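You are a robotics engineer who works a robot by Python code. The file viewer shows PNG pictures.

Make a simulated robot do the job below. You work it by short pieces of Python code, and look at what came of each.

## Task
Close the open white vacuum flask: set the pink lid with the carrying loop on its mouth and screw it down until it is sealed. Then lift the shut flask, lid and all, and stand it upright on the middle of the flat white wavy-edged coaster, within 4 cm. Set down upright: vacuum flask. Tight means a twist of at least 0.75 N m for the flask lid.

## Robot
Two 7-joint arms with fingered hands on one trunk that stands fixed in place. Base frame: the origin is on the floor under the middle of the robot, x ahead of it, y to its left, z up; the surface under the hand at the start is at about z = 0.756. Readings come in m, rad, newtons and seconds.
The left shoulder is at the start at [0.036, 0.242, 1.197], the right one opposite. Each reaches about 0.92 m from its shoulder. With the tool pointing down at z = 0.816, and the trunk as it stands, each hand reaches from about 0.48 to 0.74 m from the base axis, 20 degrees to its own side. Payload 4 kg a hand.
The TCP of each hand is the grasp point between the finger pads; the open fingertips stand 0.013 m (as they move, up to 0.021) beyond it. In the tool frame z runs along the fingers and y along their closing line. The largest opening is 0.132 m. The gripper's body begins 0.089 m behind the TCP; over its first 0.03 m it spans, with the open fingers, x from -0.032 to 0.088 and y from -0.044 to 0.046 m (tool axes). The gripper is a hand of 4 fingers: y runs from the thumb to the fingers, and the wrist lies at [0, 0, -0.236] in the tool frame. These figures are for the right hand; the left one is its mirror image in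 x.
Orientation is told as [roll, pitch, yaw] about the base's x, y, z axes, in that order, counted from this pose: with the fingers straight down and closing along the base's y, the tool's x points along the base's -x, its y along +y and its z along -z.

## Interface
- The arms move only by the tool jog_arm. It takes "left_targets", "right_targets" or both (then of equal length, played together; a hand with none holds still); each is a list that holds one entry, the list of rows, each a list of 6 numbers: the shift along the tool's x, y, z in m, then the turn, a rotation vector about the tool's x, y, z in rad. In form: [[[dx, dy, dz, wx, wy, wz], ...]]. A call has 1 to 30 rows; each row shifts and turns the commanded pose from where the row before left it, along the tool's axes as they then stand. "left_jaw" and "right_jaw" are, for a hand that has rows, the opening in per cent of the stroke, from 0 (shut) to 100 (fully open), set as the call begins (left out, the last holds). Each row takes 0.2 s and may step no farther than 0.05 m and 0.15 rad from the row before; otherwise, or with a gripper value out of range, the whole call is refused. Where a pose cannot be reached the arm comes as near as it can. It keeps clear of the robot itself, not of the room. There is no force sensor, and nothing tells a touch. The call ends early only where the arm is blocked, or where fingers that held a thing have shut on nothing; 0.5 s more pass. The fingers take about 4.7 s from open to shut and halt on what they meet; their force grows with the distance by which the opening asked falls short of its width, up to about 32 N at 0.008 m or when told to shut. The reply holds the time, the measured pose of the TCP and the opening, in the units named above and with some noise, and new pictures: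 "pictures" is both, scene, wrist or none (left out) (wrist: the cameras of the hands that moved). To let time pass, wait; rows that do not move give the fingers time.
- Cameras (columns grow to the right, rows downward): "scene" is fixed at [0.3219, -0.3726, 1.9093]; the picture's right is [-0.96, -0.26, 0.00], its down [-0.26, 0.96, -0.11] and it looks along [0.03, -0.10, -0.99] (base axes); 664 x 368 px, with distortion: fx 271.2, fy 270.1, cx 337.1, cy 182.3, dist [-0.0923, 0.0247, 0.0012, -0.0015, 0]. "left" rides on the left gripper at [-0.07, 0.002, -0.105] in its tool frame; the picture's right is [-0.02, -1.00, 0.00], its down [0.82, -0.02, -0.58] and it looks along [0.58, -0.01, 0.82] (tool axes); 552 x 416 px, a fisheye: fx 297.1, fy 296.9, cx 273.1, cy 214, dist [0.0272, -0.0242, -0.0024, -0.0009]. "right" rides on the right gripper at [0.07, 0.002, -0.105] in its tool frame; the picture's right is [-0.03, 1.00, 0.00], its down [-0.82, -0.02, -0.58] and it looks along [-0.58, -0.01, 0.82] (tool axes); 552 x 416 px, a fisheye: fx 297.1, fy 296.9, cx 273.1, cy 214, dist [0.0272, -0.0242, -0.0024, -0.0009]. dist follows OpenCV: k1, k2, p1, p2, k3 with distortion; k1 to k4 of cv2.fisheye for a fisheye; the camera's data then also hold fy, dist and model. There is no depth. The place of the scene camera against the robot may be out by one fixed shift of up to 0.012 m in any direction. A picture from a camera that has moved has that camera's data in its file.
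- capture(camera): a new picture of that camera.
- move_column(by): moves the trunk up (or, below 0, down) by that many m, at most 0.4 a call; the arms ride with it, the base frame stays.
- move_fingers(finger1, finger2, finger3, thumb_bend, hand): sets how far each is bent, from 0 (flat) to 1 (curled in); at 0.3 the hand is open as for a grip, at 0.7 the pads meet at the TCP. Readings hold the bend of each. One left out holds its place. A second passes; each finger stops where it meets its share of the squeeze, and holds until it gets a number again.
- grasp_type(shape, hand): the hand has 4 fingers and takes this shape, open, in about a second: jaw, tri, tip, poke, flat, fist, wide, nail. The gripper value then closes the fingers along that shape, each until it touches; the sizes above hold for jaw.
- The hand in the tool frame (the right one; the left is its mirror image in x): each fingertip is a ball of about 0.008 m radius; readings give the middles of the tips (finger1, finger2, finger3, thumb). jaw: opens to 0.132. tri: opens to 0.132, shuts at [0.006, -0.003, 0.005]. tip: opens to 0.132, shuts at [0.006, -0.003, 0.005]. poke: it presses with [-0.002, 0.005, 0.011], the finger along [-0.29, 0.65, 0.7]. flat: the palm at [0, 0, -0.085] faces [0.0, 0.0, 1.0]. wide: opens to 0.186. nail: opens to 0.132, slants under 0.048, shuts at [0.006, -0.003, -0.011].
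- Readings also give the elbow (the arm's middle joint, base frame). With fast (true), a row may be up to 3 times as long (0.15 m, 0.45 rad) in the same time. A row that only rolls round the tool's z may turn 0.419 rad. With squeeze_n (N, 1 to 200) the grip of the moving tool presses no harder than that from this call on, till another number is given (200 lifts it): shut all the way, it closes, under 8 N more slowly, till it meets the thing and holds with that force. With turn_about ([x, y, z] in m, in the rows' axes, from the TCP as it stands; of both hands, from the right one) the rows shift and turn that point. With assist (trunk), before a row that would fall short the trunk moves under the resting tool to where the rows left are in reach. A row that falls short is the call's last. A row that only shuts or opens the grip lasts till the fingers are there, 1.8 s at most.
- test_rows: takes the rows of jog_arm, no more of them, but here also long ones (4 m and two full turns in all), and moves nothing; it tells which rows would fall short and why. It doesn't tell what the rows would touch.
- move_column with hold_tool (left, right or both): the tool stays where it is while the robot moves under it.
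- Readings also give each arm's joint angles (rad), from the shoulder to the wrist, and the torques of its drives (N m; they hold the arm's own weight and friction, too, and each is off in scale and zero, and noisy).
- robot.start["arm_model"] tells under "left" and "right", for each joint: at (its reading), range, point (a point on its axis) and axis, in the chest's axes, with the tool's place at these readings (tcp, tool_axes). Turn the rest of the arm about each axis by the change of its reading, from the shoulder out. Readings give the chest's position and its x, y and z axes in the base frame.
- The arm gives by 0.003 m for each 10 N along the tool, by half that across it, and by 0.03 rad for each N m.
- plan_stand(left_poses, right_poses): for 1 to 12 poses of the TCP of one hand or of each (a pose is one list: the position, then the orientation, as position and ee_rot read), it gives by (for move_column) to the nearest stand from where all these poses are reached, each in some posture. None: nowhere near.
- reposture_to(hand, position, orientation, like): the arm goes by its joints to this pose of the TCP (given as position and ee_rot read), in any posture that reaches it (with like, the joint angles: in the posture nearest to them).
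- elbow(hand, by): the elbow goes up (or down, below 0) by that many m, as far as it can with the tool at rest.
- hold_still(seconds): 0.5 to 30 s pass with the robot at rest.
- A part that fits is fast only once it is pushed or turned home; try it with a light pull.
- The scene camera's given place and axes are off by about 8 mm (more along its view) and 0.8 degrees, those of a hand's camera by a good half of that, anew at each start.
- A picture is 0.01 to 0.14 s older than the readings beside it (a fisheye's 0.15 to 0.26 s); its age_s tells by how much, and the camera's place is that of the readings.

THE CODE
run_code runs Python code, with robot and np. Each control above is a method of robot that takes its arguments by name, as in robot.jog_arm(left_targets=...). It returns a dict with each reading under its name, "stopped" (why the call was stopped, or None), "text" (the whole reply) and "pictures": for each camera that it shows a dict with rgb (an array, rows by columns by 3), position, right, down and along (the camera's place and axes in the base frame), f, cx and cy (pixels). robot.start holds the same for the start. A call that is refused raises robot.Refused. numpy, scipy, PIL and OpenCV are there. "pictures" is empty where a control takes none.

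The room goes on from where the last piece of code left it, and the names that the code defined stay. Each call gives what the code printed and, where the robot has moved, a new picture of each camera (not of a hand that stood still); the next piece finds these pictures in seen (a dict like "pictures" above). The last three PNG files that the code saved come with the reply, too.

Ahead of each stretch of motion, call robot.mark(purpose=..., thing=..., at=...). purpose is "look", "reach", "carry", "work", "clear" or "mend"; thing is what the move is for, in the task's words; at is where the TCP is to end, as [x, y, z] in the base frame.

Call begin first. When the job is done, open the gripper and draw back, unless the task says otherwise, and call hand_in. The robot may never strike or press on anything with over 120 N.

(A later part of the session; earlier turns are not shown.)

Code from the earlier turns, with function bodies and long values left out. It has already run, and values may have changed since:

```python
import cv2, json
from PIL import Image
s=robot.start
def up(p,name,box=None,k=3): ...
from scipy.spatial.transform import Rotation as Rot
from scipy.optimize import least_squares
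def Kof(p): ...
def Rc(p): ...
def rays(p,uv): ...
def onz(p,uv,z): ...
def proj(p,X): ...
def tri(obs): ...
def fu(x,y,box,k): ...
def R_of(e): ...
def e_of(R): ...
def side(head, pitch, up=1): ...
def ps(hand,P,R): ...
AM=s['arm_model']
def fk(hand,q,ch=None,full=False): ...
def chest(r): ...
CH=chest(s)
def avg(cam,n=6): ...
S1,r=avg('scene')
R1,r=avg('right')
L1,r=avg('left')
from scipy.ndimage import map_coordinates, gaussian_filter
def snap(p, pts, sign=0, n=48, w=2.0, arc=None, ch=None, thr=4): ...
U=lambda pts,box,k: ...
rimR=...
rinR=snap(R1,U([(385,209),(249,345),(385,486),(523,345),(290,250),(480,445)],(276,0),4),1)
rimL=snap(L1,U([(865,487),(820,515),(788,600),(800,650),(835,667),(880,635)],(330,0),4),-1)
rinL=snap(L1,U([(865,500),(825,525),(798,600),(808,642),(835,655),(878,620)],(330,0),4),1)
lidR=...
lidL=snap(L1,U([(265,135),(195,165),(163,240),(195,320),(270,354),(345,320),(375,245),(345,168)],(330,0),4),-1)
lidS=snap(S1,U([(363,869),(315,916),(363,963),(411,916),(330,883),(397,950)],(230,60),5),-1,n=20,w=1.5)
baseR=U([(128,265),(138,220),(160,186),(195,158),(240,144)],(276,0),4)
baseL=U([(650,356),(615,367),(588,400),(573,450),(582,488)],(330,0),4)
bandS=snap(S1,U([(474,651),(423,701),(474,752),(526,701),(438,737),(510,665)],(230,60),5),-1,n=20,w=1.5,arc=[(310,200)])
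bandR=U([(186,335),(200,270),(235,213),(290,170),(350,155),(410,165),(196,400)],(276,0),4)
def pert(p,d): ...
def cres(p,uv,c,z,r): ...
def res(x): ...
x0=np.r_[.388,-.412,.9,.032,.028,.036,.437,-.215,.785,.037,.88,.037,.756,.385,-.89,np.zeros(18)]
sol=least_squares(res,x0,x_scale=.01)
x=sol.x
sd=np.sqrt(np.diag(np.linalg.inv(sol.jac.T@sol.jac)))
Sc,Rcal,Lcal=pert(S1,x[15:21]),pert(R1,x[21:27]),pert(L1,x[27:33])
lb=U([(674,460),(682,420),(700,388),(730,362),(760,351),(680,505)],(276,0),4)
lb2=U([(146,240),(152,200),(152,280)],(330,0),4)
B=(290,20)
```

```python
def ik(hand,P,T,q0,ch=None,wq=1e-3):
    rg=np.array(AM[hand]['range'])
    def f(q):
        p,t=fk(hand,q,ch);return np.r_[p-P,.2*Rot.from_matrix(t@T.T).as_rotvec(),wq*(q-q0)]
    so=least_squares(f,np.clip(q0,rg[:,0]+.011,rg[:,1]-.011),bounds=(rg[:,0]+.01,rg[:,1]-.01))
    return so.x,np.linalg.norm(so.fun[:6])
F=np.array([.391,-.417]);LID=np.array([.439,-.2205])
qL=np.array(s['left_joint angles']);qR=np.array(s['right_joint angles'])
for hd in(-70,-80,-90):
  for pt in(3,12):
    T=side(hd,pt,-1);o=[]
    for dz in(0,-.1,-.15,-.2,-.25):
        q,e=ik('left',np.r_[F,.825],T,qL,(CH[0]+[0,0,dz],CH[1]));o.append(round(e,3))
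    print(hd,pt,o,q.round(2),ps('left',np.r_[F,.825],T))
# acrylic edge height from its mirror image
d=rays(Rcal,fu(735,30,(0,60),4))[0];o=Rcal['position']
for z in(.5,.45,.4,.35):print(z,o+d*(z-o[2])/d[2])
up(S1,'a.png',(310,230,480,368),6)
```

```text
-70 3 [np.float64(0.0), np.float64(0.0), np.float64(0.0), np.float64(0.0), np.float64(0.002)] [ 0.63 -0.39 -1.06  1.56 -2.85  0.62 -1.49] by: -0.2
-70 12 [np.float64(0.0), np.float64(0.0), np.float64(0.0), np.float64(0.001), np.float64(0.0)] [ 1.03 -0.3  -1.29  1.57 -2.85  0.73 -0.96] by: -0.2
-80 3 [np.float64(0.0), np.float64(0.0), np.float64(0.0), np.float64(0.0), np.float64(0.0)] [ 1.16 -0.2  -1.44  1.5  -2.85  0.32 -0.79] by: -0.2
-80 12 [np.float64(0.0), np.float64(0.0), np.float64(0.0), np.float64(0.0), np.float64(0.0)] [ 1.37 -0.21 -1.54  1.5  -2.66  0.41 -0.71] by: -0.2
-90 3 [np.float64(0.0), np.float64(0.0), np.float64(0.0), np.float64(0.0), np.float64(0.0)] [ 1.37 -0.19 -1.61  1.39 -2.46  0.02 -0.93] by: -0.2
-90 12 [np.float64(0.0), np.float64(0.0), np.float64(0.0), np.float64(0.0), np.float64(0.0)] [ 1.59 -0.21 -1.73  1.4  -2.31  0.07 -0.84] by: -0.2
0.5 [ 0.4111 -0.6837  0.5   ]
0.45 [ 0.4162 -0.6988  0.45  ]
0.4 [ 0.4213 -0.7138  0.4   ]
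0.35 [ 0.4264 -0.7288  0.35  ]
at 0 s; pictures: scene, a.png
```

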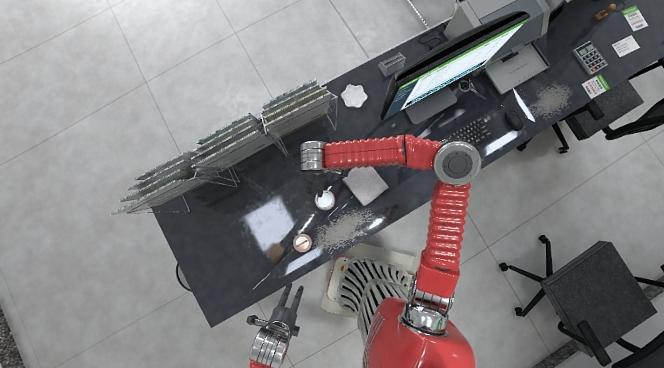

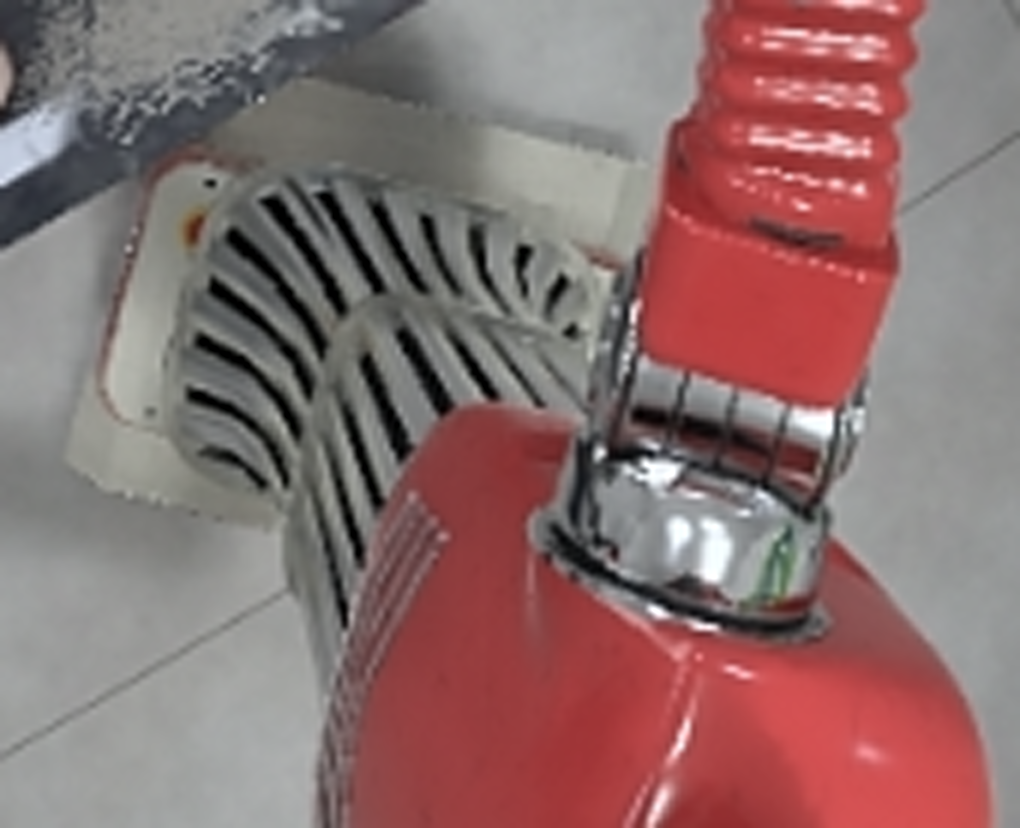

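```python
from scipy.spatial.transform import Slerp
CMD={h:(np.array(s[h+'_position']),R_of(s[h+'_ee_rot'])) for h in('left','right')}
def rows_of(start,poses):
    P,R=start;out=[]
    for p,r in poses:
        out.append([float(v) for v in np.r_[R.T@(p-P),Rot.from_matrix(R.T@r).as_rotvec()]]);P,R=np.array(p),r
    return out
def test(hand,poses):
    try: return robot.test_rows(**{hand+'_targets':[rows_of(CMD[hand],poses)]})['text']
    except robot.Refused as e: return 'REF '+str(e)
for hd in(-70,-80,-90):
    T=side(hd,5,-1);G=np.r_[F,.825]
    print(hd,test('left',[(G-.14*T[:,2]+[0,0,.05],T),(G,T)]))
    for dz in(0,-.05,-.1,-.15):print('   ',dz,ik('left',G,T,qL,(CH[0]+[0,0,dz],CH[1])))
pl=lambda P,R:[float(v) for v in list(P)+list(e_of(R))]
print(robot.plan_stand(left_poses=[pl(np.r_[F,.825],side(-80,5,-1))],right_poses=[pl(np.r_[LID,.78],R_of([0,0,2.])),pl(np.r_[F,.9],R_of([0,0,0])),pl(np.r_[F,.95],R_of([0,0,0])),pl(np.r_[F,.83],side(-30,15,1)),pl([.392,-.90,.84],side(-72,15,1))])['text'])
for pt in(5,15,25,35):
  print(pt,ps('right',[.392,-.90,.84],side(-72,pt,1)))
  for dz in(0,-.1,-.2):print('   ',dz,ik('right',np.array([.392,-.90,.84]),side(-72,pt,1),qR,(CH[0]+[0,0,dz],CH[1])))
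```

```text
-70 left hand would fall short: row 1, 2 (row 1: joint 5 at its end (1 is at the shoulder); short by 0.105 m and 0.663 rad; the last pose is in reach with the trunk moved by -0.1 m; with assist the robot looks for a place from which the rows are in reach)
left fingertips at the last pose, as now bent (base frame): [[0.461, -0.399, 0.845], [0.46, -0.396, 0.809], [0.321, -0.446, 0.809], [0.322, -0.449, 0.845]]
    0 (array([ 0.5246, -0.3209, -1.2617,  1.0141, -2.8523, -0.0176, -1.5109]), np.float64(3.4461454851403206e-05))
    -0.05 (array([ 0.5177, -0.3022, -1.21  ,  1.19  , -2.8523,  0.1456, -1.5354]), np.float64(3.848790795478521e-05))
    -0.1 (array([ 0.5189, -0.3091, -1.161 ,  1.3247, -2.8523,  0.2943, -1.5522]), np.float64(4.698012362475657e-05))
    -0.15 (array([ 0.5286, -0.3358, -1.1126,  1.4289, -2.8523,  0.4336, -1.5645]), np.float64(6.213304114197277e-05))
-80 left hand would fall short: row 2 (row 2: the arm would meet the robot's body; short by 0.011 m and 0.0 rad; the last pose is in reach with the trunk moved by -0.05 m; with assist the robot looks for a place from which the rows are in reach)
left fingertips at the last pose, as now bent (base frame): [[0.463, -0.411, 0.845], [0.463, -0.408, 0.809], [0.317, -0.434, 0.809], [0.317, -0.437, 0.845]]
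    0 (array([ 0.8174, -0.2922, -1.6153,  0.9288, -2.5666, -0.195 , -1.3464]), np.float64(2.8013378058163216e-05))
    -0.05 (array([ 0.828 , -0.243 , -1.5143,  1.1167, -2.7115, -0.0304, -1.2435]), np.float64(2.5645167550723474e-05))
    -0.1 (array([ 0.8824, -0.2181, -1.4788,  1.257 , -2.8189,  0.0965, -1.0941]), np.float64(2.471301922068887e-05))
    -0.15 (array([ 0.969 , -0.2063, -1.4685,  1.3643, -2.8523,  0.1998, -0.9749]), np.float64(2.3613852659298394e-05))
-90 left hand would fall short: row 2 (row 2: the arm would meet the robot's body; short by 0.015 m and 0.0 rad; the last pose is in reach with the trunk moved by -0.05 m; with assist the robot looks for a place from which the rows are in reach)
left fingertips at the last pose, as now bent (base frame): [[0.463, -0.424, 0.845], [0.463, -0.421, 0.809], [0.315, -0.421, 0.809], [0.315, -0.424, 0.845]]
    0 (array([ 1.024 , -0.3702, -1.9446,  0.7593, -2.4967, -0.4582, -1.0477]), np.float64(4.110373356748737e-05))
    -0.05 (array([ 1.0925, -0.2904, -1.8398,  0.9798, -2.511 , -0.307 , -1.0598]), np.float64(2.9411218587957478e-05))
    -0.1 (array([ 1.1572, -0.2431, -1.7657,  1.1341, -2.5151, -0.1875, -1.0398]), np.float64(2.4474222333302752e-05))
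    -0.15 (array([ 1.2295, -0.2148, -1.7092,  1.2487, -2.5069, -0.0908, -1.0023]), np.float64(2.1683648572559573e-05))
by: None
5 by: -0.2
    0 (array([-1.1419,  2.0308, -0.1088,  1.3416, -2.8523,  0.9545,  1.2293]), np.float64(0.055199384294224364))
    -0.1 (array([-1.1419,  2.2201, -0.3542,  1.3545, -2.814 ,  1.0517,  1.4868]), np.float64(1.3103371565465175e-05))
    -0.2 (array([-0.7583,  2.296 , -0.6041,  1.5225, -2.8252,  0.9873,  1.4102]), np.float64(1.2726969195730265e-05))
15 by: -0.1
    0 (array([-1.1419,  1.9923, -0.0659,  1.2986, -2.8523,  0.8406,  1.1628]), np.float64(0.030953884264329025))
    -0.1 (array([-0.9444,  2.1819, -0.417 ,  1.4019, -2.8145,  0.8607,  1.3573]), np.float64(1.2547886208644836e-05))
    -0.2 (array([-0.5578,  2.2537, -0.6293,  1.532 , -2.7663,  0.7918,  1.1913]), np.float64(1.3683974228502605e-05))
25 by: -0.1
    0 (array([-1.1419,  1.9421, -0.0009,  1.246 , -2.8266,  0.7119,  1.0539]), np.float64(0.009935811654654965))
    -0.1 (array([-0.7473,  2.1185, -0.4451,  1.3979, -2.7102,  0.6679,  1.0964]), np.float64(1.251445091639551e-05))
    -0.2 (array([-0.4386,  2.2482, -0.6517,  1.4938, -2.5577,  0.5846,  0.9223]), np.float64(1.255286159089132e-05))
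35 by: -0.2
    0 (array([-1.1296,  2.0727, -0.1829,  1.1754, -2.5848,  0.4614,  1.0422]), np.float64(1.3823702404491314e-05))
    -0.1 (array([-0.6683,  2.133 , -0.4918,  1.3422, -2.4147,  0.4508,  0.7995]), np.float64(1.0943835164518465e-05))
    -0.2 (array([-0.4607,  2.31  , -0.6956,  1.4076, -2.1151,  0.3452,  0.5635]), np.float64(1.652866916594357e-05))
at 0 s; pictures: scene
```

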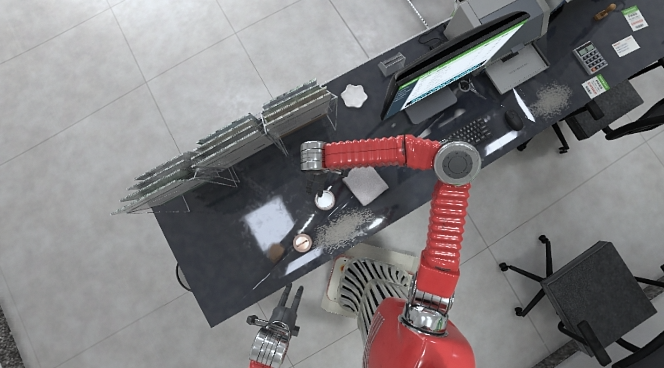

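```python
LP=[pl(np.r_[F,.825],side(-82,5,-1))]
for nm,p in dict(lid=pl(np.r_[LID,.78],R_of([0,0,2.])),lidup=pl(np.r_[LID,.93],R_of([0,0,2.])),top=pl(np.r_[F,.9],R_of([0,0,0])),top2=pl(np.r_[F,.95],R_of([0,0,0])),
   s30_15=pl(np.r_[F,.83],side(-30,15,1)),s30_25=pl(np.r_[F,.83],side(-30,25,1)),s30_35=pl(np.r_[F,.83],side(-30,35,1)),s70_15=pl(np.r_[F,.83],side(-70,15,1)),s70_25=pl(np.r_[F,.83],side(-70,25,1)),s70_35=pl(np.r_[F,.83],side(-70,35,1)),sp20_20=pl(np.r_[F,.83],side(20,20,1)),
   c25=pl([.392,-.90,.84],side(-72,25,1)),c45=pl([.392,-.90,.84],side(-72,45,1))).items():
    print(nm,robot.plan_stand(left_poses=LP,right_poses=[p])['text'],robot.plan_stand(right_poses=[p,pl([.392,-.90,.84],side(-72,25,1))])['text'])
```

```text
lid by: -0.2 by: -0.1
lidup by: -0.2 by: -0.1
top by: -0.2 by: -0.1
top2 by: -0.2 by: -0.1
s30_15 by: None by: 0.0
s30_25 by: None by: 0.0
s30_35 by: None by: 0.0
s70_15 by: -0.1 by: -0.1
s70_25 by: -0.1 by: -0.1
s70_35 by: -0.1 by: -0.1
sp20_20 by: -0.2 by: -0.1
c25 by: -0.2 by: -0.2
c45 by: -0.2 by: -0.2
at 0 s; pictures: scene
```

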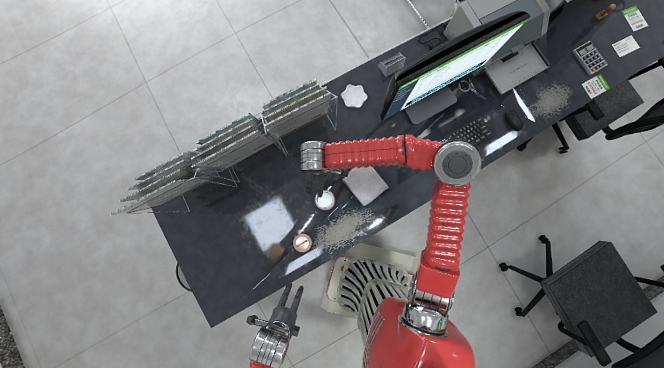

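```python
CMD={'left':(np.array([.3962,-.0528,1.0665]),R_of([0,0,0])),'right':(np.array([.4182,-.5008,1.0212]),R_of([0,0,0]))}
def prof(n,a=.22):
    t=(np.arange(n)+.5)/n;v=np.minimum(1,np.minimum(t,1-t)/a);return np.cumsum(v)/v.sum()
def bez(pts,u):
    p=[np.array(a,float) for a in pts]
    while len(p)>1:p=[(1-u)*a+u*b for a,b in zip(p,p[1:])]
    return p[0]
def path(hand,P,R=None,n=10,via=(),rv=None,us=None):
    P0,R0_=CMD[hand]
    if rv is None: rv=Rot.from_matrix((R if R is not None else R0_)@R0_.T).as_rotvec()
    return [(bez([P0,*via,P],u),Rot.from_rotvec(np.array(rv)*u).as_matrix()@R0_) for u in (prof(n) if us is None else us)]
def chk(**kw):
    a={h+'_targets':[rows_of(CMD[h],p)] for h,p in kw.items()}
    for k,v in a.items():v=np.array(v[0]);print(k,len(v),np.linalg.norm(v[:,:3],axis=1).max().round(4),np.linalg.norm(v[:,3:],axis=1).max().round(4))
    try:print(robot.test_rows(**a)['text'])
    except robot.Refused as e:print('REF',e)
LOG=[]
def rep(r):
    global CH,last
    last=r;CH=chest(r);LOG.append(r)
    print('t',r['t'],'stopped',r['stopped'],'chest',r['chest position'],r['chest axes'][0])
    for h in('left','right'):
        P,R=np.array(r[h+'_position']),R_of(r[h+'_ee_rot'])
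        print(h,P,np.array(r[h+'_ee_rot']),'w',r[h+'_gripper_width'],'err',P-CMD[h][0],Rot.from_matrix(R@CMD[h][1].T).as_rotvec())
        print('   q',np.array(r[h+'_joint angles']),'tau',np.array(r[h+'_joint torques']),'elb',r[h+'_elbow'])
def go(left=None,right=None,**kw):
    a={h+'_targets':[rows_of(CMD[h],p)] for h,p in(('left',left),('right',right)) if p}
    r=robot.jog_arm(**a,**kw)
    for h,p in(('left',left),('right',right)):
        if p:CMD[h]=(np.array(p[-1][0]),p[-1][1])
    rep(r);return r
TL=side(-85,5,-1)
pL=path('left',[.36,-.06,.975],TL,22);pR=path('right',[*LID,.985],n=22,rv=[0,0,2.4])
chk(left=pL,right=pR)
q=qL
for p,r_ in pL[3::3]:q,e=ik('left',p,r_,q);print(q,round(e,4))
q=qR
for p,r_ in pR[3::3]:q,e=ik('right',p,r_,q);print(q,round(e,4))
```

```text
left_targets 22 0.0057 0.1161
right_targets 22 0.0165 0.1398
every row is in reach
left fingertips at the last pose, as now bent (base frame): [[0.433, -0.06, 0.995], [0.432, -0.057, 0.959], [0.285, -0.07, 0.959], [0.285, -0.073, 0.994]]
right fingertips at the last pose, as now bent (base frame): [[0.402, -0.286, 0.981], [0.375, -0.262, 0.981], [0.475, -0.153, 0.981], [0.502, -0.177, 0.981]]
[ 1.668   0.223  -1.3295  1.9335 -1.5715  1.6969  0.0224] 0.0
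[ 1.5856  0.3585 -1.3331  2.183  -1.8155  1.5141 -0.0877] 0.0
[ 1.4586  0.5177 -1.3698  2.3724 -2.1099  1.279  -0.2498] 0.0
[ 1.2929  0.6899 -1.4305  2.4522 -2.3999  0.9384 -0.4759] 0.0
[ 1.1618  0.8212 -1.5179  2.3949 -2.5991  0.4756 -0.7243] 0.0
[ 1.1407  0.8494 -1.6403  2.2472 -2.7392  0.0303 -0.8736] 0.0
[ 1.1352  0.8382 -1.6718  2.1801 -2.7879 -0.1179 -0.9127] 0.0
[-0.2571  2.0243  0.1604  1.8774 -1.2024  1.2766  1.7005] 0.0
[-0.3626  2.0717  0.2731  1.9548 -1.2041  1.2334  1.4254] 0.0
[-0.4741  2.1393  0.3896  2.0137 -1.2019  1.1854  1.1403] 0.0
[-0.5819  2.2207  0.5048  2.0513 -1.2003  1.1418  0.8525] 0.0
[-0.683   2.312   0.617   2.0672 -1.2013  1.1082  0.5604] 0.0
[-0.7664  2.3986  0.7124  2.0628 -1.2047  1.0897  0.2963] 0.0
[-0.7944  2.43    0.7448  2.0572 -1.2064  1.0859  0.2019] 0.0
at 0 s; pictures: scene
```

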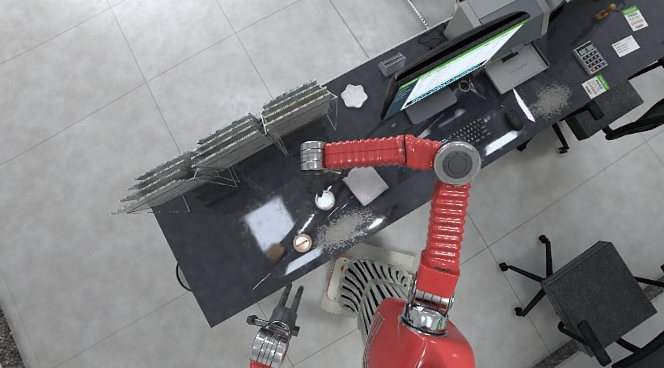

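```python
TL=side(-86,5,-1)
pL=path('left',[.375,-.06,.98],TL,22,via=[[.44,-.08,1.02]]);pR=path('right',[*LID,.975],n=22,rv=[0,0,2.4])
robot.mark(purpose='reach',thing='pink lid with the carrying loop',at=[float(LID[0]),float(LID[1]),0.78])
r=go(pL,pR,right_jaw=76)
def shot(cam,n=3):
    p,_=avg(cam,n)
    if cam!='scene':
        p['tcp']=np.array(last[cam+'_position']);p['R']=R_of(last[cam+'_ee_rot']);p['cmd']=CMD[cam]
    return p
R2=shot('right');L2=shot('left');S2=shot('scene')
print(r['right_fingertips'])
```

```text
t 5.7 stopped None chest [0.0174, 0.001, 1.1962] [0.9981, -0.0001, -0.0622]
left [ 0.3735 -0.0606  0.9808] [-0.016 -1.482 -1.486] w 0.1317 err [-0.0015 -0.0006  0.0008] [ 0.0014  0.0015 -0.001 ]
   q [ 1.311  0.812 -1.824  2.145 -2.426 -0.199 -1.196] tau [15.02 -0.75  8.29  2.05  0.41 -0.97 -0.62] elb [0.2854, 0.4776, 1.1019]
right [ 0.4386 -0.2201  0.9743] [0.002 0.002 2.399] w 0.1014 err [-0.0004  0.0004 -0.0007] [-0.0028 -0.0001 -0.001 ]
   q [-0.812  2.429  0.745  2.063 -1.229  1.079  0.216] tau [15.4   3.35  6.49 -2.38 -0.05  0.04  0.12] elb [0.2662, -0.4594, 1.3595]
[[0.0182, 0.0583, 0.0054], [-0.0187, 0.0587, 0.0065], [-0.0177, -0.0585, 0.0062], [0.0179, -0.0577, 0.0038]]
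at 6 s; pictures: scene, right, left
```

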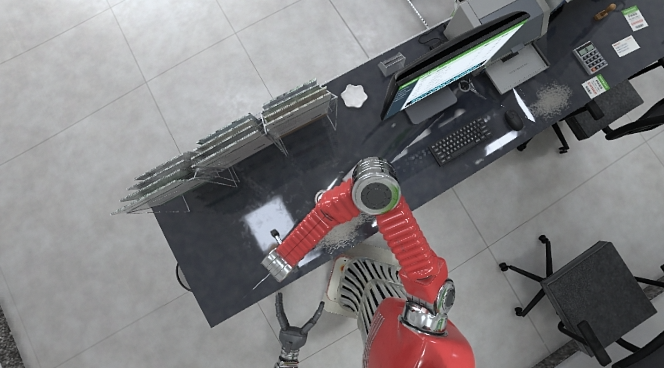

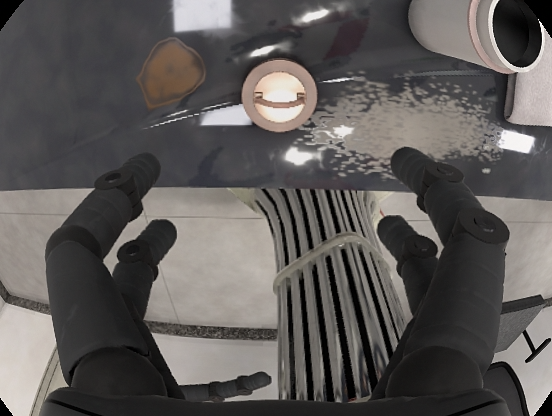

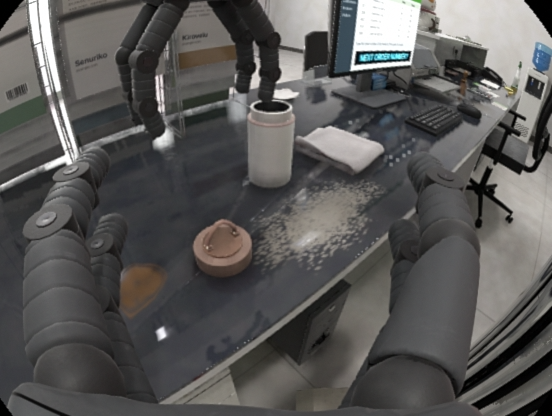

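```python
r=robot.move_column(by=-0.12)
for h in CMD: CMD[h]=(CMD[h][0]+[0,0,-.12],CMD[h][1])
rep(r);print(r['text'])
R3=shot('right');L3=shot('left');S3=shot('scene')
up(R3,'a.png',None,2);up(L3,'b.png',None,2);up(L2,'c.png',(150,30,420,290),4)
```

```text
t 7.7 stopped None chest [0.0397, -0.0005, 1.076] [0.9885, -0.0001, -0.1513]
left [ 0.3734 -0.0603  0.8624] [-0.03  -1.484 -1.473] w 0.1317 err [-0.0016 -0.0003  0.0024] [-0.0007  0.0026 -0.0019]
   q [ 1.346  0.838 -1.789  2.217 -2.335 -0.147 -1.325] tau [14.29 -0.79  7.43  2.37  0.18 -1.11 -0.64] elb [0.2951, 0.4816, 0.9716]
right [ 0.4365 -0.2188  0.8566] [0.    0.    2.399] w 0.1014 err [-0.0025  0.0017  0.0016] [ 0.     0.    -0.001]
   q [-0.539  2.56   0.522  2.147 -1.094  0.88   0.173] tau [13.86  4.17  5.   -3.29 -0.15 -0.06  0.06] elb [0.2707, -0.4239, 1.2931]
t: 7.7
left_position: [0.3734, -0.0603, 0.8624]
left_ee_rot: [-0.03, -1.484, -1.473]
left_gripper_width: 0.1317
left_shape: jaw
left_bend: [0.3, 0.3, 0.3, 0.3]
left_fingertips: [[-0.0184, 0.074, 0.005], [0.0173, 0.0745, 0.0044], [0.0177, -0.0741, 0.0053], [-0.0175, -0.0733, 0.0046]]
left_joint angles: [1.346, 0.838, -1.789, 2.217, -2.335, -0.147, -1.325]
left_joint torques: [14.29, -0.79, 7.43, 2.37, 0.18, -1.11, -0.64]
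left_elbow: [0.2951, 0.4816, 0.9716]
right_position: [0.4365, -0.2188, 0.8566]
right_ee_rot: [0.0, 0.0, 2.399]
right_gripper_width: 0.1014
right_shape: jaw
right_bend: [0.4, 0.4, 0.4, 0.4]
right_fingertips: [[0.0182, 0.0583, 0.0054], [-0.0187, 0.0587, 0.0065], [-0.0177, -0.0585, 0.0062], [0.0179, -0.0577, 0.0038]]
right_joint angles: [-0.539, 2.56, 0.522, 2.147, -1.094, 0.88, 0.173]
right_joint torques: [13.86, 4.17, 5.0, -3.29, -0.15, -0.06, 0.06]
right_elbow: [0.2707, -0.4239, 1.2931]
trunk travel left (down, up): [-0.303, 0.452]
chest position: [0.0397, -0.0005, 1.076]
chest axes: [[0.9885, -0.0001, -0.1513], [0.0001, 1.0, -0.0001], [0.1513, 0.0001, 0.9885]]
at 8 s; pictures: scene, right, left, a.png, b.png, c.png
```

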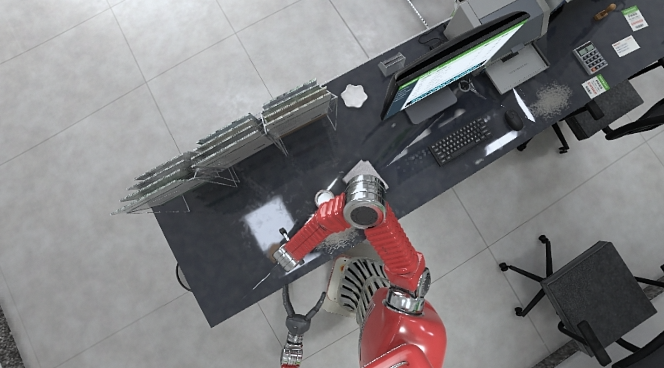

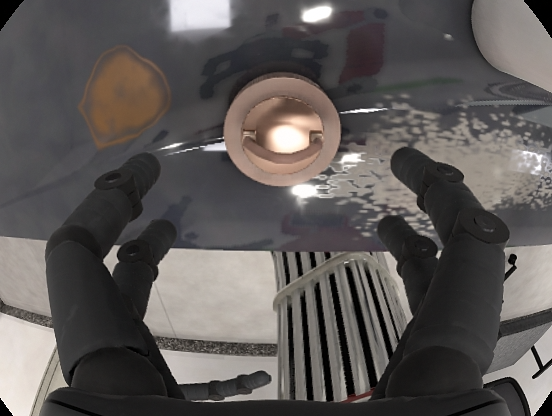

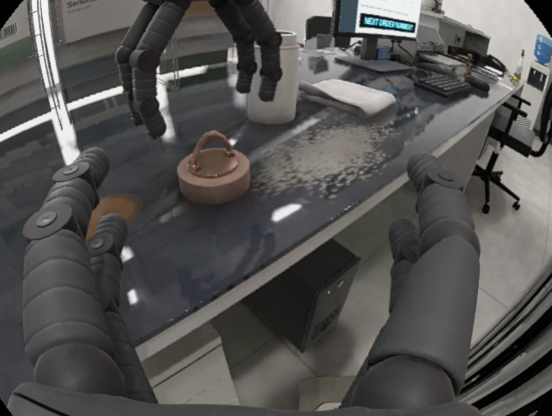

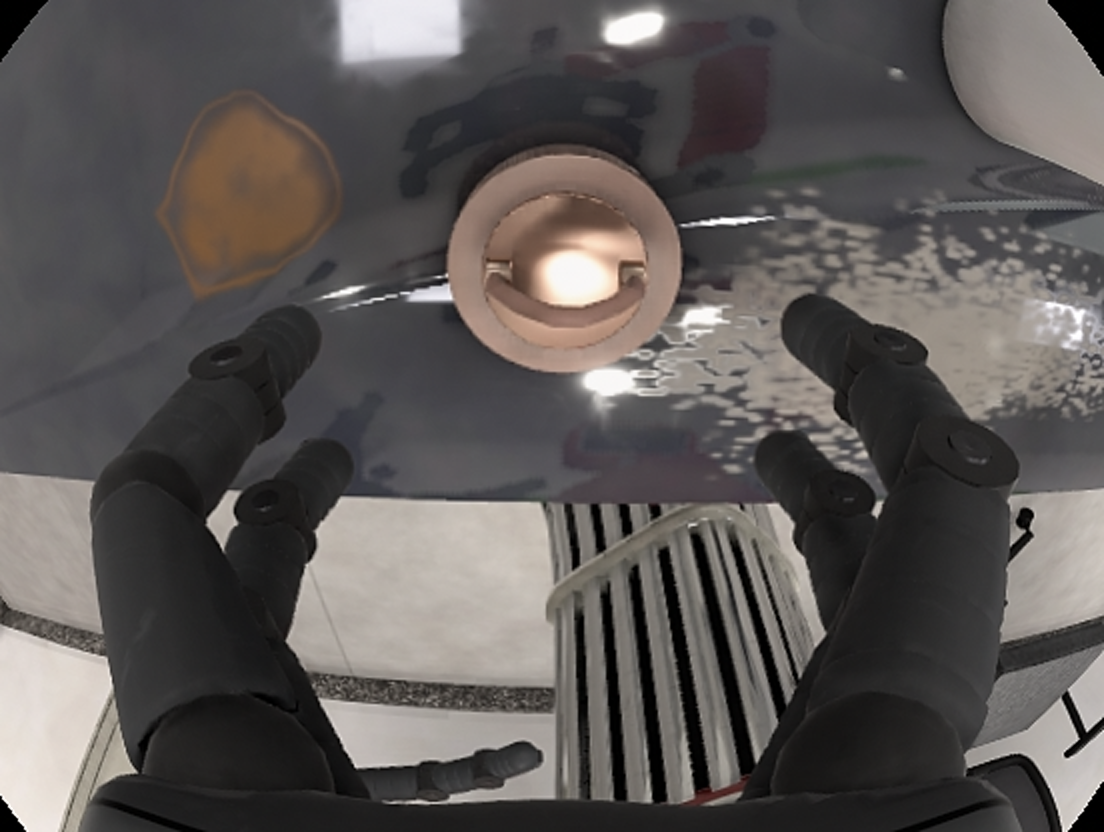

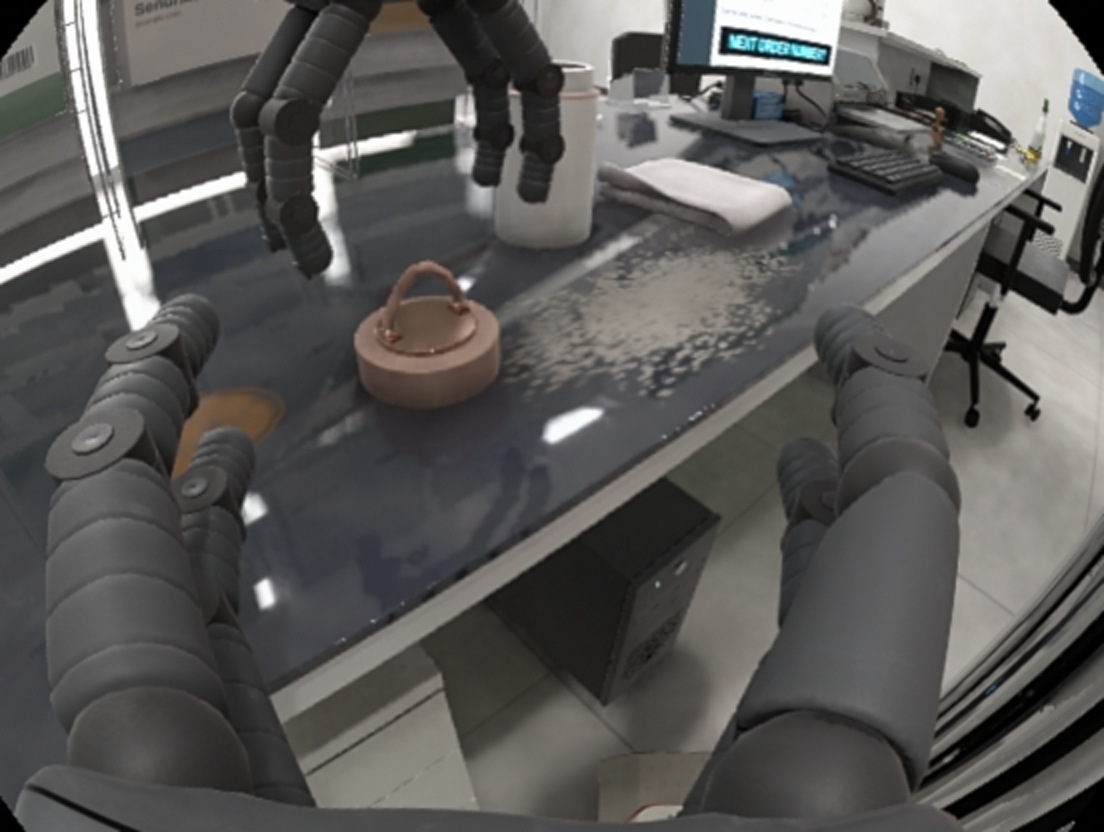

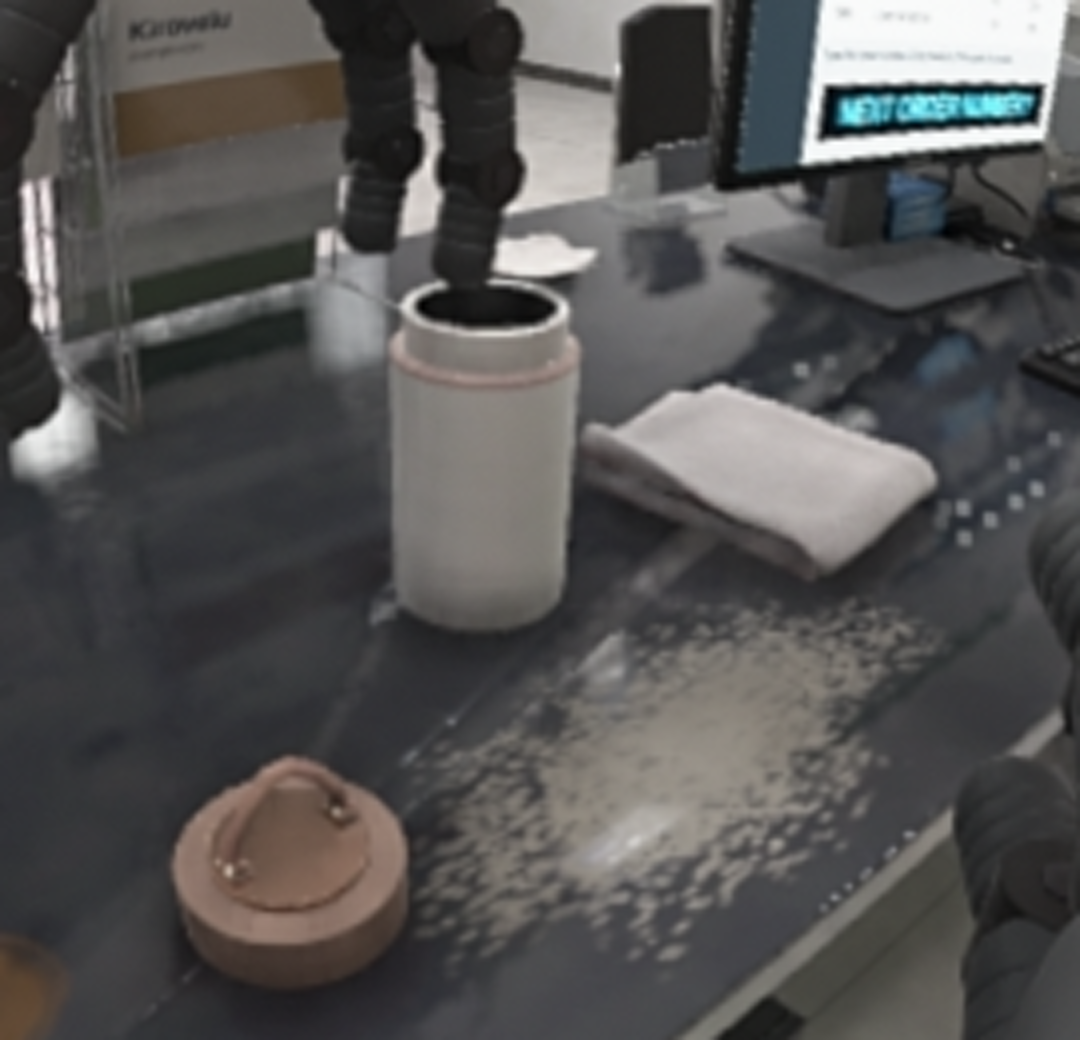

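```python
def snapc(p,c,z,r,sign=0,n=40,w=2.5,side_=None,thr=4,ch=None,mask=None):
    g=p['rgb'].astype(float)@(np.array(ch) if ch is not None else np.ones(3)/3);out=[]
    a0=np.arctan2(*(p['position'][:2]-c)[::-1])
    ts=np.linspace(0,2*np.pi,n,endpoint=False) if side_ is None else a0+np.radians(np.linspace(*side_,n))
    from scipy.ndimage import spline_filter
    g=spline_filter(g)
    for t in ts:
        X=lambda t,r:np.r_[c+r*np.array([np.cos(t),np.sin(t)]),z]
        q=proj(p,X(t,r))[0];tg=proj(p,X(t+.01,r))[0]-q;nn=np.array([tg[1],-tg[0]]);nn/=np.linalg.norm(nn)
        if nn@(proj(p,X(t,r*1.01))[0]-q)<0:nn=-nn
        if not(4<q[0]<g.shape[1]-5 and 4<q[1]<g.shape[0]-5) or (mask and not mask(q)):continue
        ss=np.arange(-w,w+.01,.1);f=lambda d:map_coordinates(g,[(q[1]+nn[1]*(ss+d)),(q[0]+nn[0]*(ss+d))],order=3,prefilter=False)
        gr=f(.5)-f(-.5);gr=np.abs(gr) if sign==0 else gr*sign;i=np.argmax(gr)
        if 0<i<len(ss)-1 and gr[i]>thr:out.append(q+nn*ss[i])
    return np.array(out).reshape(-1,2)
PAR=dict(fx=.3908,fy=-.4171,zt=.8923,ro=.0337,ri=.0294,rb=.0382,lx=.4391,ly=-.2205,lz=.7766,lr=.0386,zb=.876,rbd=.039,z0=.755,cx=.3927,cy=-.9036)
SH={'S1':('scene',S1),'R1':('right',R1),'L1':('left',L1),'R2':('right',R2),'L2':('left',L2),'R3':('right',R3),'L3':('left',L3)}
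MNT={k:np.zeros(6) for k in('scene','left','right')};NZ={}
def cam(n,M=None,N=None):
    M=M or MNT;N=NZ if N is None else N;k,p=SH[n];C=Rc(p);m=M[k]
    return pert(p,np.r_[C@m[:3],C@m[3:]]+N.get(n,np.zeros(6)))
CIR={'rim':lambda P:(np.array([P['fx'],P['fy']]),P['zt'],P['ro']),'rin':lambda P:(np.array([P['fx'],P['fy']]),P['zt'],P['ri']),'base':lambda P:(np.array([P['fx'],P['fy']]),P['z0']+.001,P['rb']),
'band':lambda P:(np.array([P['fx'],P['fy']]),P['zb'],P['rbd']),'lid':lambda P:(np.array([P['lx'],P['ly']]),P['lz'],P['lr']),'lidb':lambda P:(np.array([P['lx'],P['ly']]),P['z0'],P['lr'])}
OBS={('R1','rim'):rimR,('R1','rin'):rinR,('L1','rim'):rimL,('L1','rin'):rinL,('R1','lid'):lidR,('L1','lid'):lidL,('S1','lid'):lidS,('R1','base'):baseR,('L1','base'):baseL,('S1','band'):bandS,('R1','band'):bandR,('R1','lidb'):lb}
EXTRA=[lambda P,C:(proj(C['S1'],[P['cx'],P['cy'],P['z0']+.008])[0]-fu(622,181,(230,60),5))/.7,lambda P,C:(proj(C['R1'],[P['cx'],P['cy'],P['z0']+.008])[0]-(17,110))/1.5,lambda P,C:[(P['z0']-.756)/.004]]
def bundle(show=True):
    global PAR,MNT,NZ
    ks=list(PAR);hs=[n for n in SH if SH[n][0]!='scene'];ms=list(MNT)
    def un(x):
        P=dict(zip(ks,x));y=x[len(ks):].reshape(-1,6);return P,dict(zip(ms,y[:3])),dict(zip(hs,y[3:]))
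    def f(x):
        P,M,N=un(x);C={n:cam(n,M,N) for n in SH}
        o=[]
        for (n,c),uv in OBS.items():
            if len(uv):
                e=cres(C[n],uv,*CIR[c](P))/.8;o.append(np.sign(e)*np.sqrt(2*(np.sqrt(1+e*e)-1)))
        o+=[np.ravel(g(P,C)) for g in EXTRA]
        for k in ms:o.append(M[k]/(np.r_[.007,.007,.012,.01,.01,.01] if k=='scene' else np.r_[.003,.003,.004,.006,.006,.006]))
        for n in hs:o.append(N[n]/np.r_[[.0007]*3,[.002]*3])
        return np.concatenate(o)
    x0=np.r_[[PAR[k] for k in ks],np.concatenate([MNT[k] for k in ms]+[NZ.get(n,np.zeros(6)) for n in hs])]
    so=least_squares(f,x0,x_scale=.01,diff_step=None,max_nfev=15);PAR,MNT,NZ=un(so.x);sd=np.sqrt(np.diag(np.linalg.pinv(so.jac.T@so.jac)))
    if show:
        print(' '.join(f'{k}={PAR[k]:.4f}({e*1e3:.1f})' for k,e in zip(ks,sd)));print(MNT,round(so.cost,1),len(so.fun))
def overlay(n,cs,name,box=None,k=3):
    p=cam(n);im=p['rgb'];box=box or (0,0,im.shape[1],im.shape[0])
    im=cv2.resize(im[box[1]:box[3],box[0]:box[2]],None,fx=k,fy=k,interpolation=cv2.INTER_CUBIC).copy()
    for c in cs:
        cc,z,r_=CIR[c](PAR) if isinstance(c,str) else c;t=np.linspace(0,2*np.pi,72)
        for q in (proj(p,np.c_[cc[0]+r_*np.cos(t),cc[1]+r_*np.sin(t),0*t+z])-box[:2]+.5)*k-.5:cv2.circle(im,tuple(int(round(v)) for v in q),1,(0,255,0),-1)
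        if isinstance(c,str):
            for q in (OBS.get((n,c),np.zeros((0,2)))-box[:2]+.5)*k-.5:cv2.circle(im,tuple(int(round(v)) for v in q),2,(255,0,0),-1)
    Image.fromarray(im).save(name)
for it in range(2):
    w=4 if it==0 else 2
    for n in('R2','R3'):OBS[n,'lid']=snapc(cam(n),*CIR['lid'](PAR),-1,w=w,ch=[1,0,-.6])
    for n in('L2','L3'):
        OBS[n,'lid']=snapc(cam(n),*CIR['lid'](PAR),-1,w=w,ch=[1,0,-.3],n=30)
        OBS[n,'lidb']=snapc(cam(n),*CIR['lidb'](PAR),-1,w=w,ch=[1,0,-.3],n=12,side_=(-70,70))
        OBS[n,'base']=snapc(cam(n),*CIR['base'](PAR),-1,w=w,n=12,side_=(-80,80))
    OBS['R2','rim']=snapc(cam('R2'),*CIR['rim'](PAR),-1,w=w);OBS['R2','rin']=snapc(cam('R2'),*CIR['rin'](PAR),1,w=w)
    OBS['R2','base']=snapc(cam('R2'),*CIR['base'](PAR),-1,w=w,n=12,side_=(-75,75));OBS['R3','base']=snapc(cam('R3'),*CIR['base'](PAR),-1,w=w,n=12,side_=(-75,75))
    OBS['L2','rin']=snapc(cam('L2'),*CIR['rin'](PAR),1,w=w,n=20,thr=15)
    bundle()
overlay('L3',['lid','lidb','base','rim','band'],'a.png',(100,10,320,220),5);overlay('R2',['lid','rim','rin','base'],'b.png',(230,0,552,150),4);overlay('R3',['lid','lidb'],'c.png',(200,50,370,210),5)
```

```text
fx=0.3908(0.6) fy=-0.4193(0.7) zt=0.8919(1.2) ro=0.0339(0.2) ri=0.0295(0.2) rb=0.0379(0.4) lx=0.4383(0.8) ly=-0.2216(0.7) lz=0.7755(1.4) lr=0.0387(0.2) zb=0.8760(3.5) rbd=0.0394(0.5) z0=0.7550(1.4) cx=0.3942(3.2) cy=-0.9061(4.0)
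{'scene': array([-0.0007, -0.0089, -0.0103,  0.0061, -0.0043, -0.0006]), 'left': array([-0.0004,  0.0003,  0.0018, -0.0054,  0.0087,  0.0012]), 'right': array([ 0.0003, -0.0009,  0.0007,  0.0008,  0.0014, -0.005 ])} 212.0 511
fx=0.3907(0.6) fy=-0.4199(0.7) zt=0.8915(1.2) ro=0.0340(0.2) ri=0.0296(0.2) rb=0.0382(0.4) lx=0.4377(0.8) ly=-0.2222(0.7) lz=0.7757(1.4) lr=0.0388(0.2) zb=0.8755(3.5) rbd=0.0395(0.5) z0=0.7557(1.4) cx=0.3941(3.1) cy=-0.9065(4.0)
{'scene': array([-0.0008, -0.0089, -0.0104,  0.0065, -0.0039, -0.0014]), 'left': array([ 0.    , -0.0007,  0.0029, -0.0078,  0.0106,  0.0025]), 'right': array([-0.0007, -0.0003,  0.0002,  0.0025,  0.0021, -0.0055])} 87.3 482
at 8 s; pictures: a.png, b.png, c.png
```

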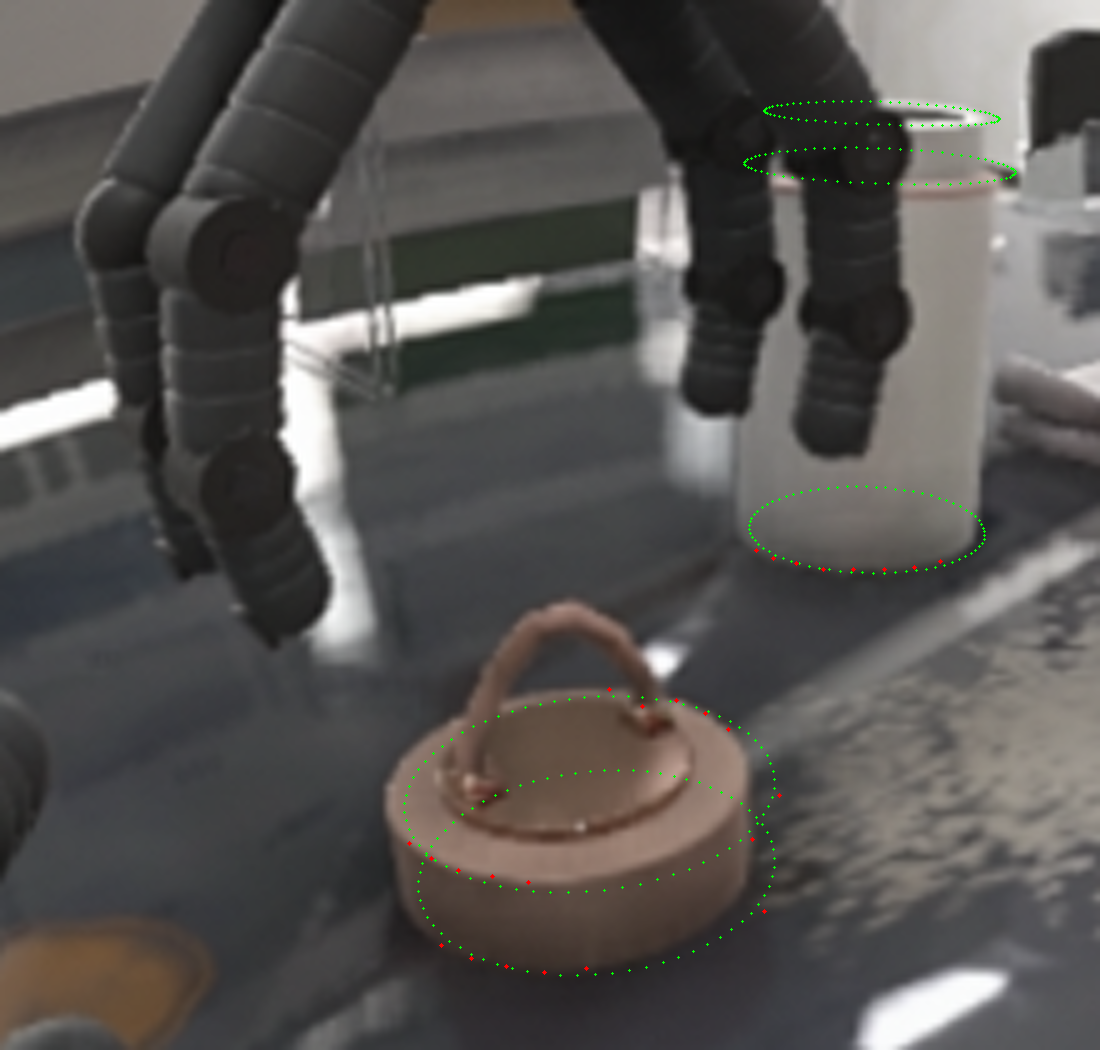

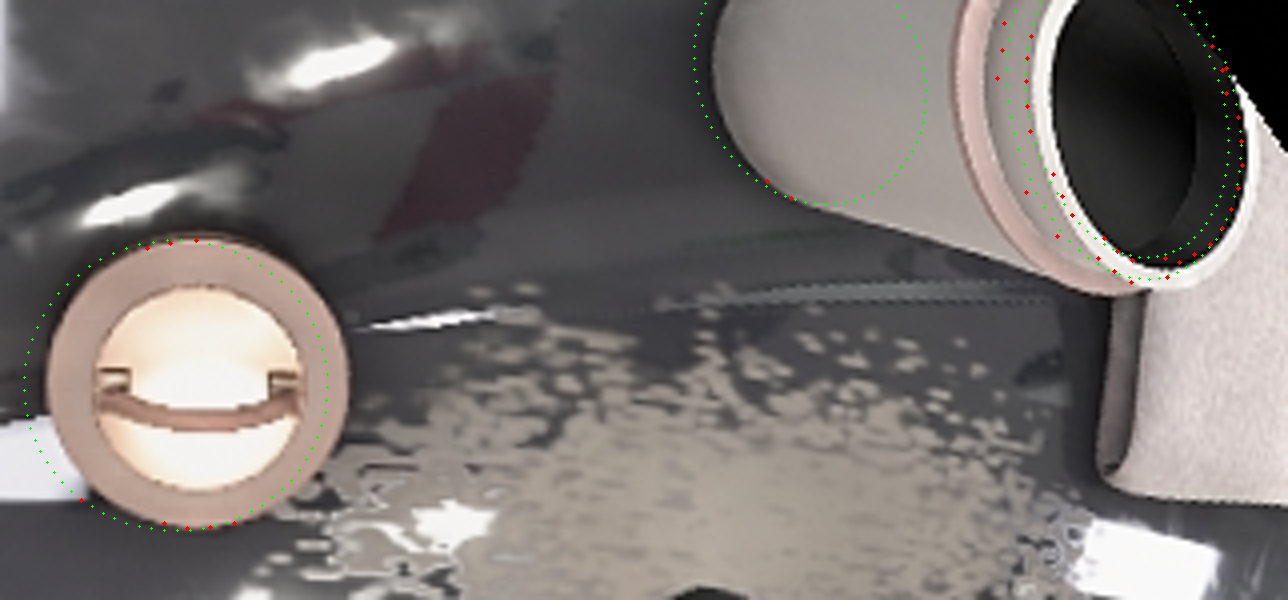

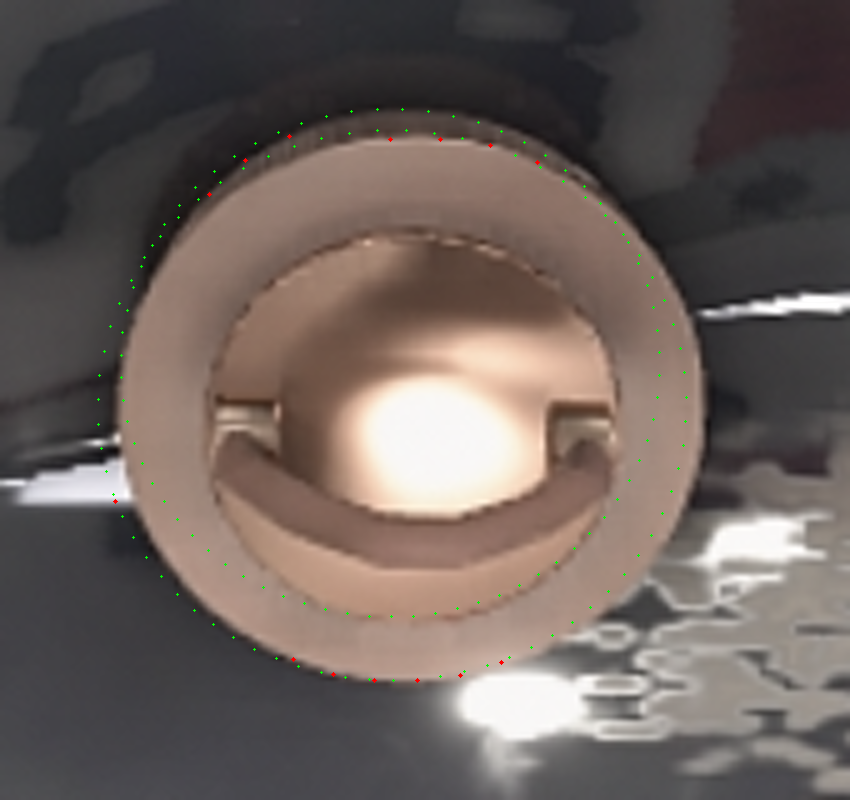

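```python
for k in list(OBS):
    if k[0] in('R2','R3','L2','L3'):del OBS[k]
OBS['R3','lid']=U([(118,415),(413,137),(705,405),(413,682)],(200,50),5)
OBS['R2','lid']=U([(47,382),(197,240),(349,382),(197,528)],(230,0),4)
OBS['R2','rin']=U([(1052,100),(1160,269),(1247,150)],(230,0),4)
OBS['L3','lid']=U([(385,805),(570,878),(752,765),(580,688)],(100,10),5)
OBS['L2','lid']=U([(172,865),(290,945),(410,855)],(150,30),4)
OBS['L2','rim']=U([(399,308),(485,336),(570,305)],(150,30),4)
bundle()
for it in range(2):
    w=2.5 if it==0 else 1.5
    for n in('R2','R3'):OBS[n,'lid']=snapc(cam(n),*CIR['lid'](PAR),-1,w=w)
    for n in('L2','L3'):
        OBS[n,'lid']=snapc(cam(n),*CIR['lid'](PAR),-1,w=w,n=30)
        OBS[n,'lidb']=snapc(cam(n),*CIR['lidb'](PAR),-1,w=w,n=12,side_=(-70,70))
        OBS[n,'base']=snapc(cam(n),*CIR['base'](PAR),-1,w=w,n=12,side_=(-80,80))
    OBS['R2','rim']=snapc(cam('R2'),*CIR['rim'](PAR),-1,w=w);OBS['R2','rin']=snapc(cam('R2'),*CIR['rin'](PAR),1,w=w,thr=30,mask=lambda q:q[0]-q[1]<515)
    OBS['R2','base']=snapc(cam('R2'),*CIR['base'](PAR),-1,w=w,n=12,side_=(-75,75));OBS['R3','base']=snapc(cam('R3'),*CIR['base'](PAR),-1,w=w,n=12,side_=(-75,75))
    OBS['L2','rin']=snapc(cam('L2'),*CIR['rin'](PAR),1,w=w,n=20,thr=15)
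    bundle()
print(NZ)
overlay('L3',['lid','lidb','base','rim','band'],'a.png',(100,10,320,220),5);overlay('R2',['lid','rim','rin','base'],'b.png',(230,0,552,150),4);overlay('R3',['lid','lidb'],'c.png',(200,50,370,210),5)
```

```text
fx=0.3896(0.6) fy=-0.4218(0.7) zt=0.8921(1.2) ro=0.0337(0.2) ri=0.0294(0.2) rb=0.0376(0.5) lx=0.4377(0.8) ly=-0.2258(0.8) lz=0.7771(1.4) lr=0.0385(0.2) zb=0.8760(3.5) rbd=0.0392(0.5) z0=0.7553(1.6) cx=0.3918(3.2) cy=-0.9082(4.2)
{'scene': array([-0.0001, -0.0091, -0.0072,  0.0081, -0.0033,  0.0022]), 'left': array([ 0.0064,  0.0001,  0.0034, -0.0043,  0.0071,  0.0028]), 'right': array([-0.0017, -0.0029, -0.0005, -0.001 , -0.0002, -0.0038])} 23.7 386
fx=0.3897(0.6) fy=-0.4217(0.6) zt=0.8917(1.1) ro=0.0337(0.2) ri=0.0293(0.1) rb=0.0379(0.3) lx=0.4377(0.7) ly=-0.2259(0.6) lz=0.7769(1.2) lr=0.0384(0.2) zb=0.8755(3.4) rbd=0.0392(0.5) z0=0.7555(1.3) cx=0.3924(3.0) cy=-0.9075(3.9)
{'scene': array([-0.0002, -0.0089, -0.0061,  0.0081, -0.0034,  0.0015]), 'left': array([ 0.007 , -0.0012,  0.0038, -0.0077,  0.0067,  0.0025]), 'right': array([-0.0016, -0.003 , -0.0002, -0.0017,  0.0002, -0.0052])} 62.5 637
fx=0.3898(0.6) fy=-0.4217(0.6) zt=0.8917(1.1) ro=0.0337(0.2) ri=0.0294(0.1) rb=0.0379(0.3) lx=0.4378(0.7) ly=-0.2258(0.6) lz=0.7771(1.2) lr=0.0384(0.2) zb=0.8756(3.4) rbd=0.0392(0.5) z0=0.7555(1.3) cx=0.3923(3.0) cy=-0.9074(3.9)
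{'scene': array([-0.0002, -0.0089, -0.0062,  0.008 , -0.0035,  0.0018]), 'left': array([ 0.0072, -0.0013,  0.0035, -0.0081,  0.006 ,  0.0027]), 'right': array([-0.0016, -0.0031, -0.0003, -0.0021,  0.0001, -0.0048])} 47.9 634
{'R1': array([ 0.0001,  0.0002, -0.0002,  0.0012, -0.0002,  0.0002]), 'L1': array([ 0.    ,  0.0002,  0.0001,  0.0006, -0.0002, -0.001 ]), 'R2': array([ 0.0004,  0.0007,  0.0001,  0.0013, -0.001 , -0.0001]), 'L2': array([-0.0006,  0.0003, -0.0002,  0.0001,  0.0018, -0.0006]), 'R3': array([ 0.    , -0.0007, -0.    , -0.0002,  0.0001,  0.0004]), 'L3': array([ 0.    , -0.0006,  0.0001,  0.0009, -0.0005, -0.0006])}
at 8 s; pictures: a.png, b.png, c.png
```

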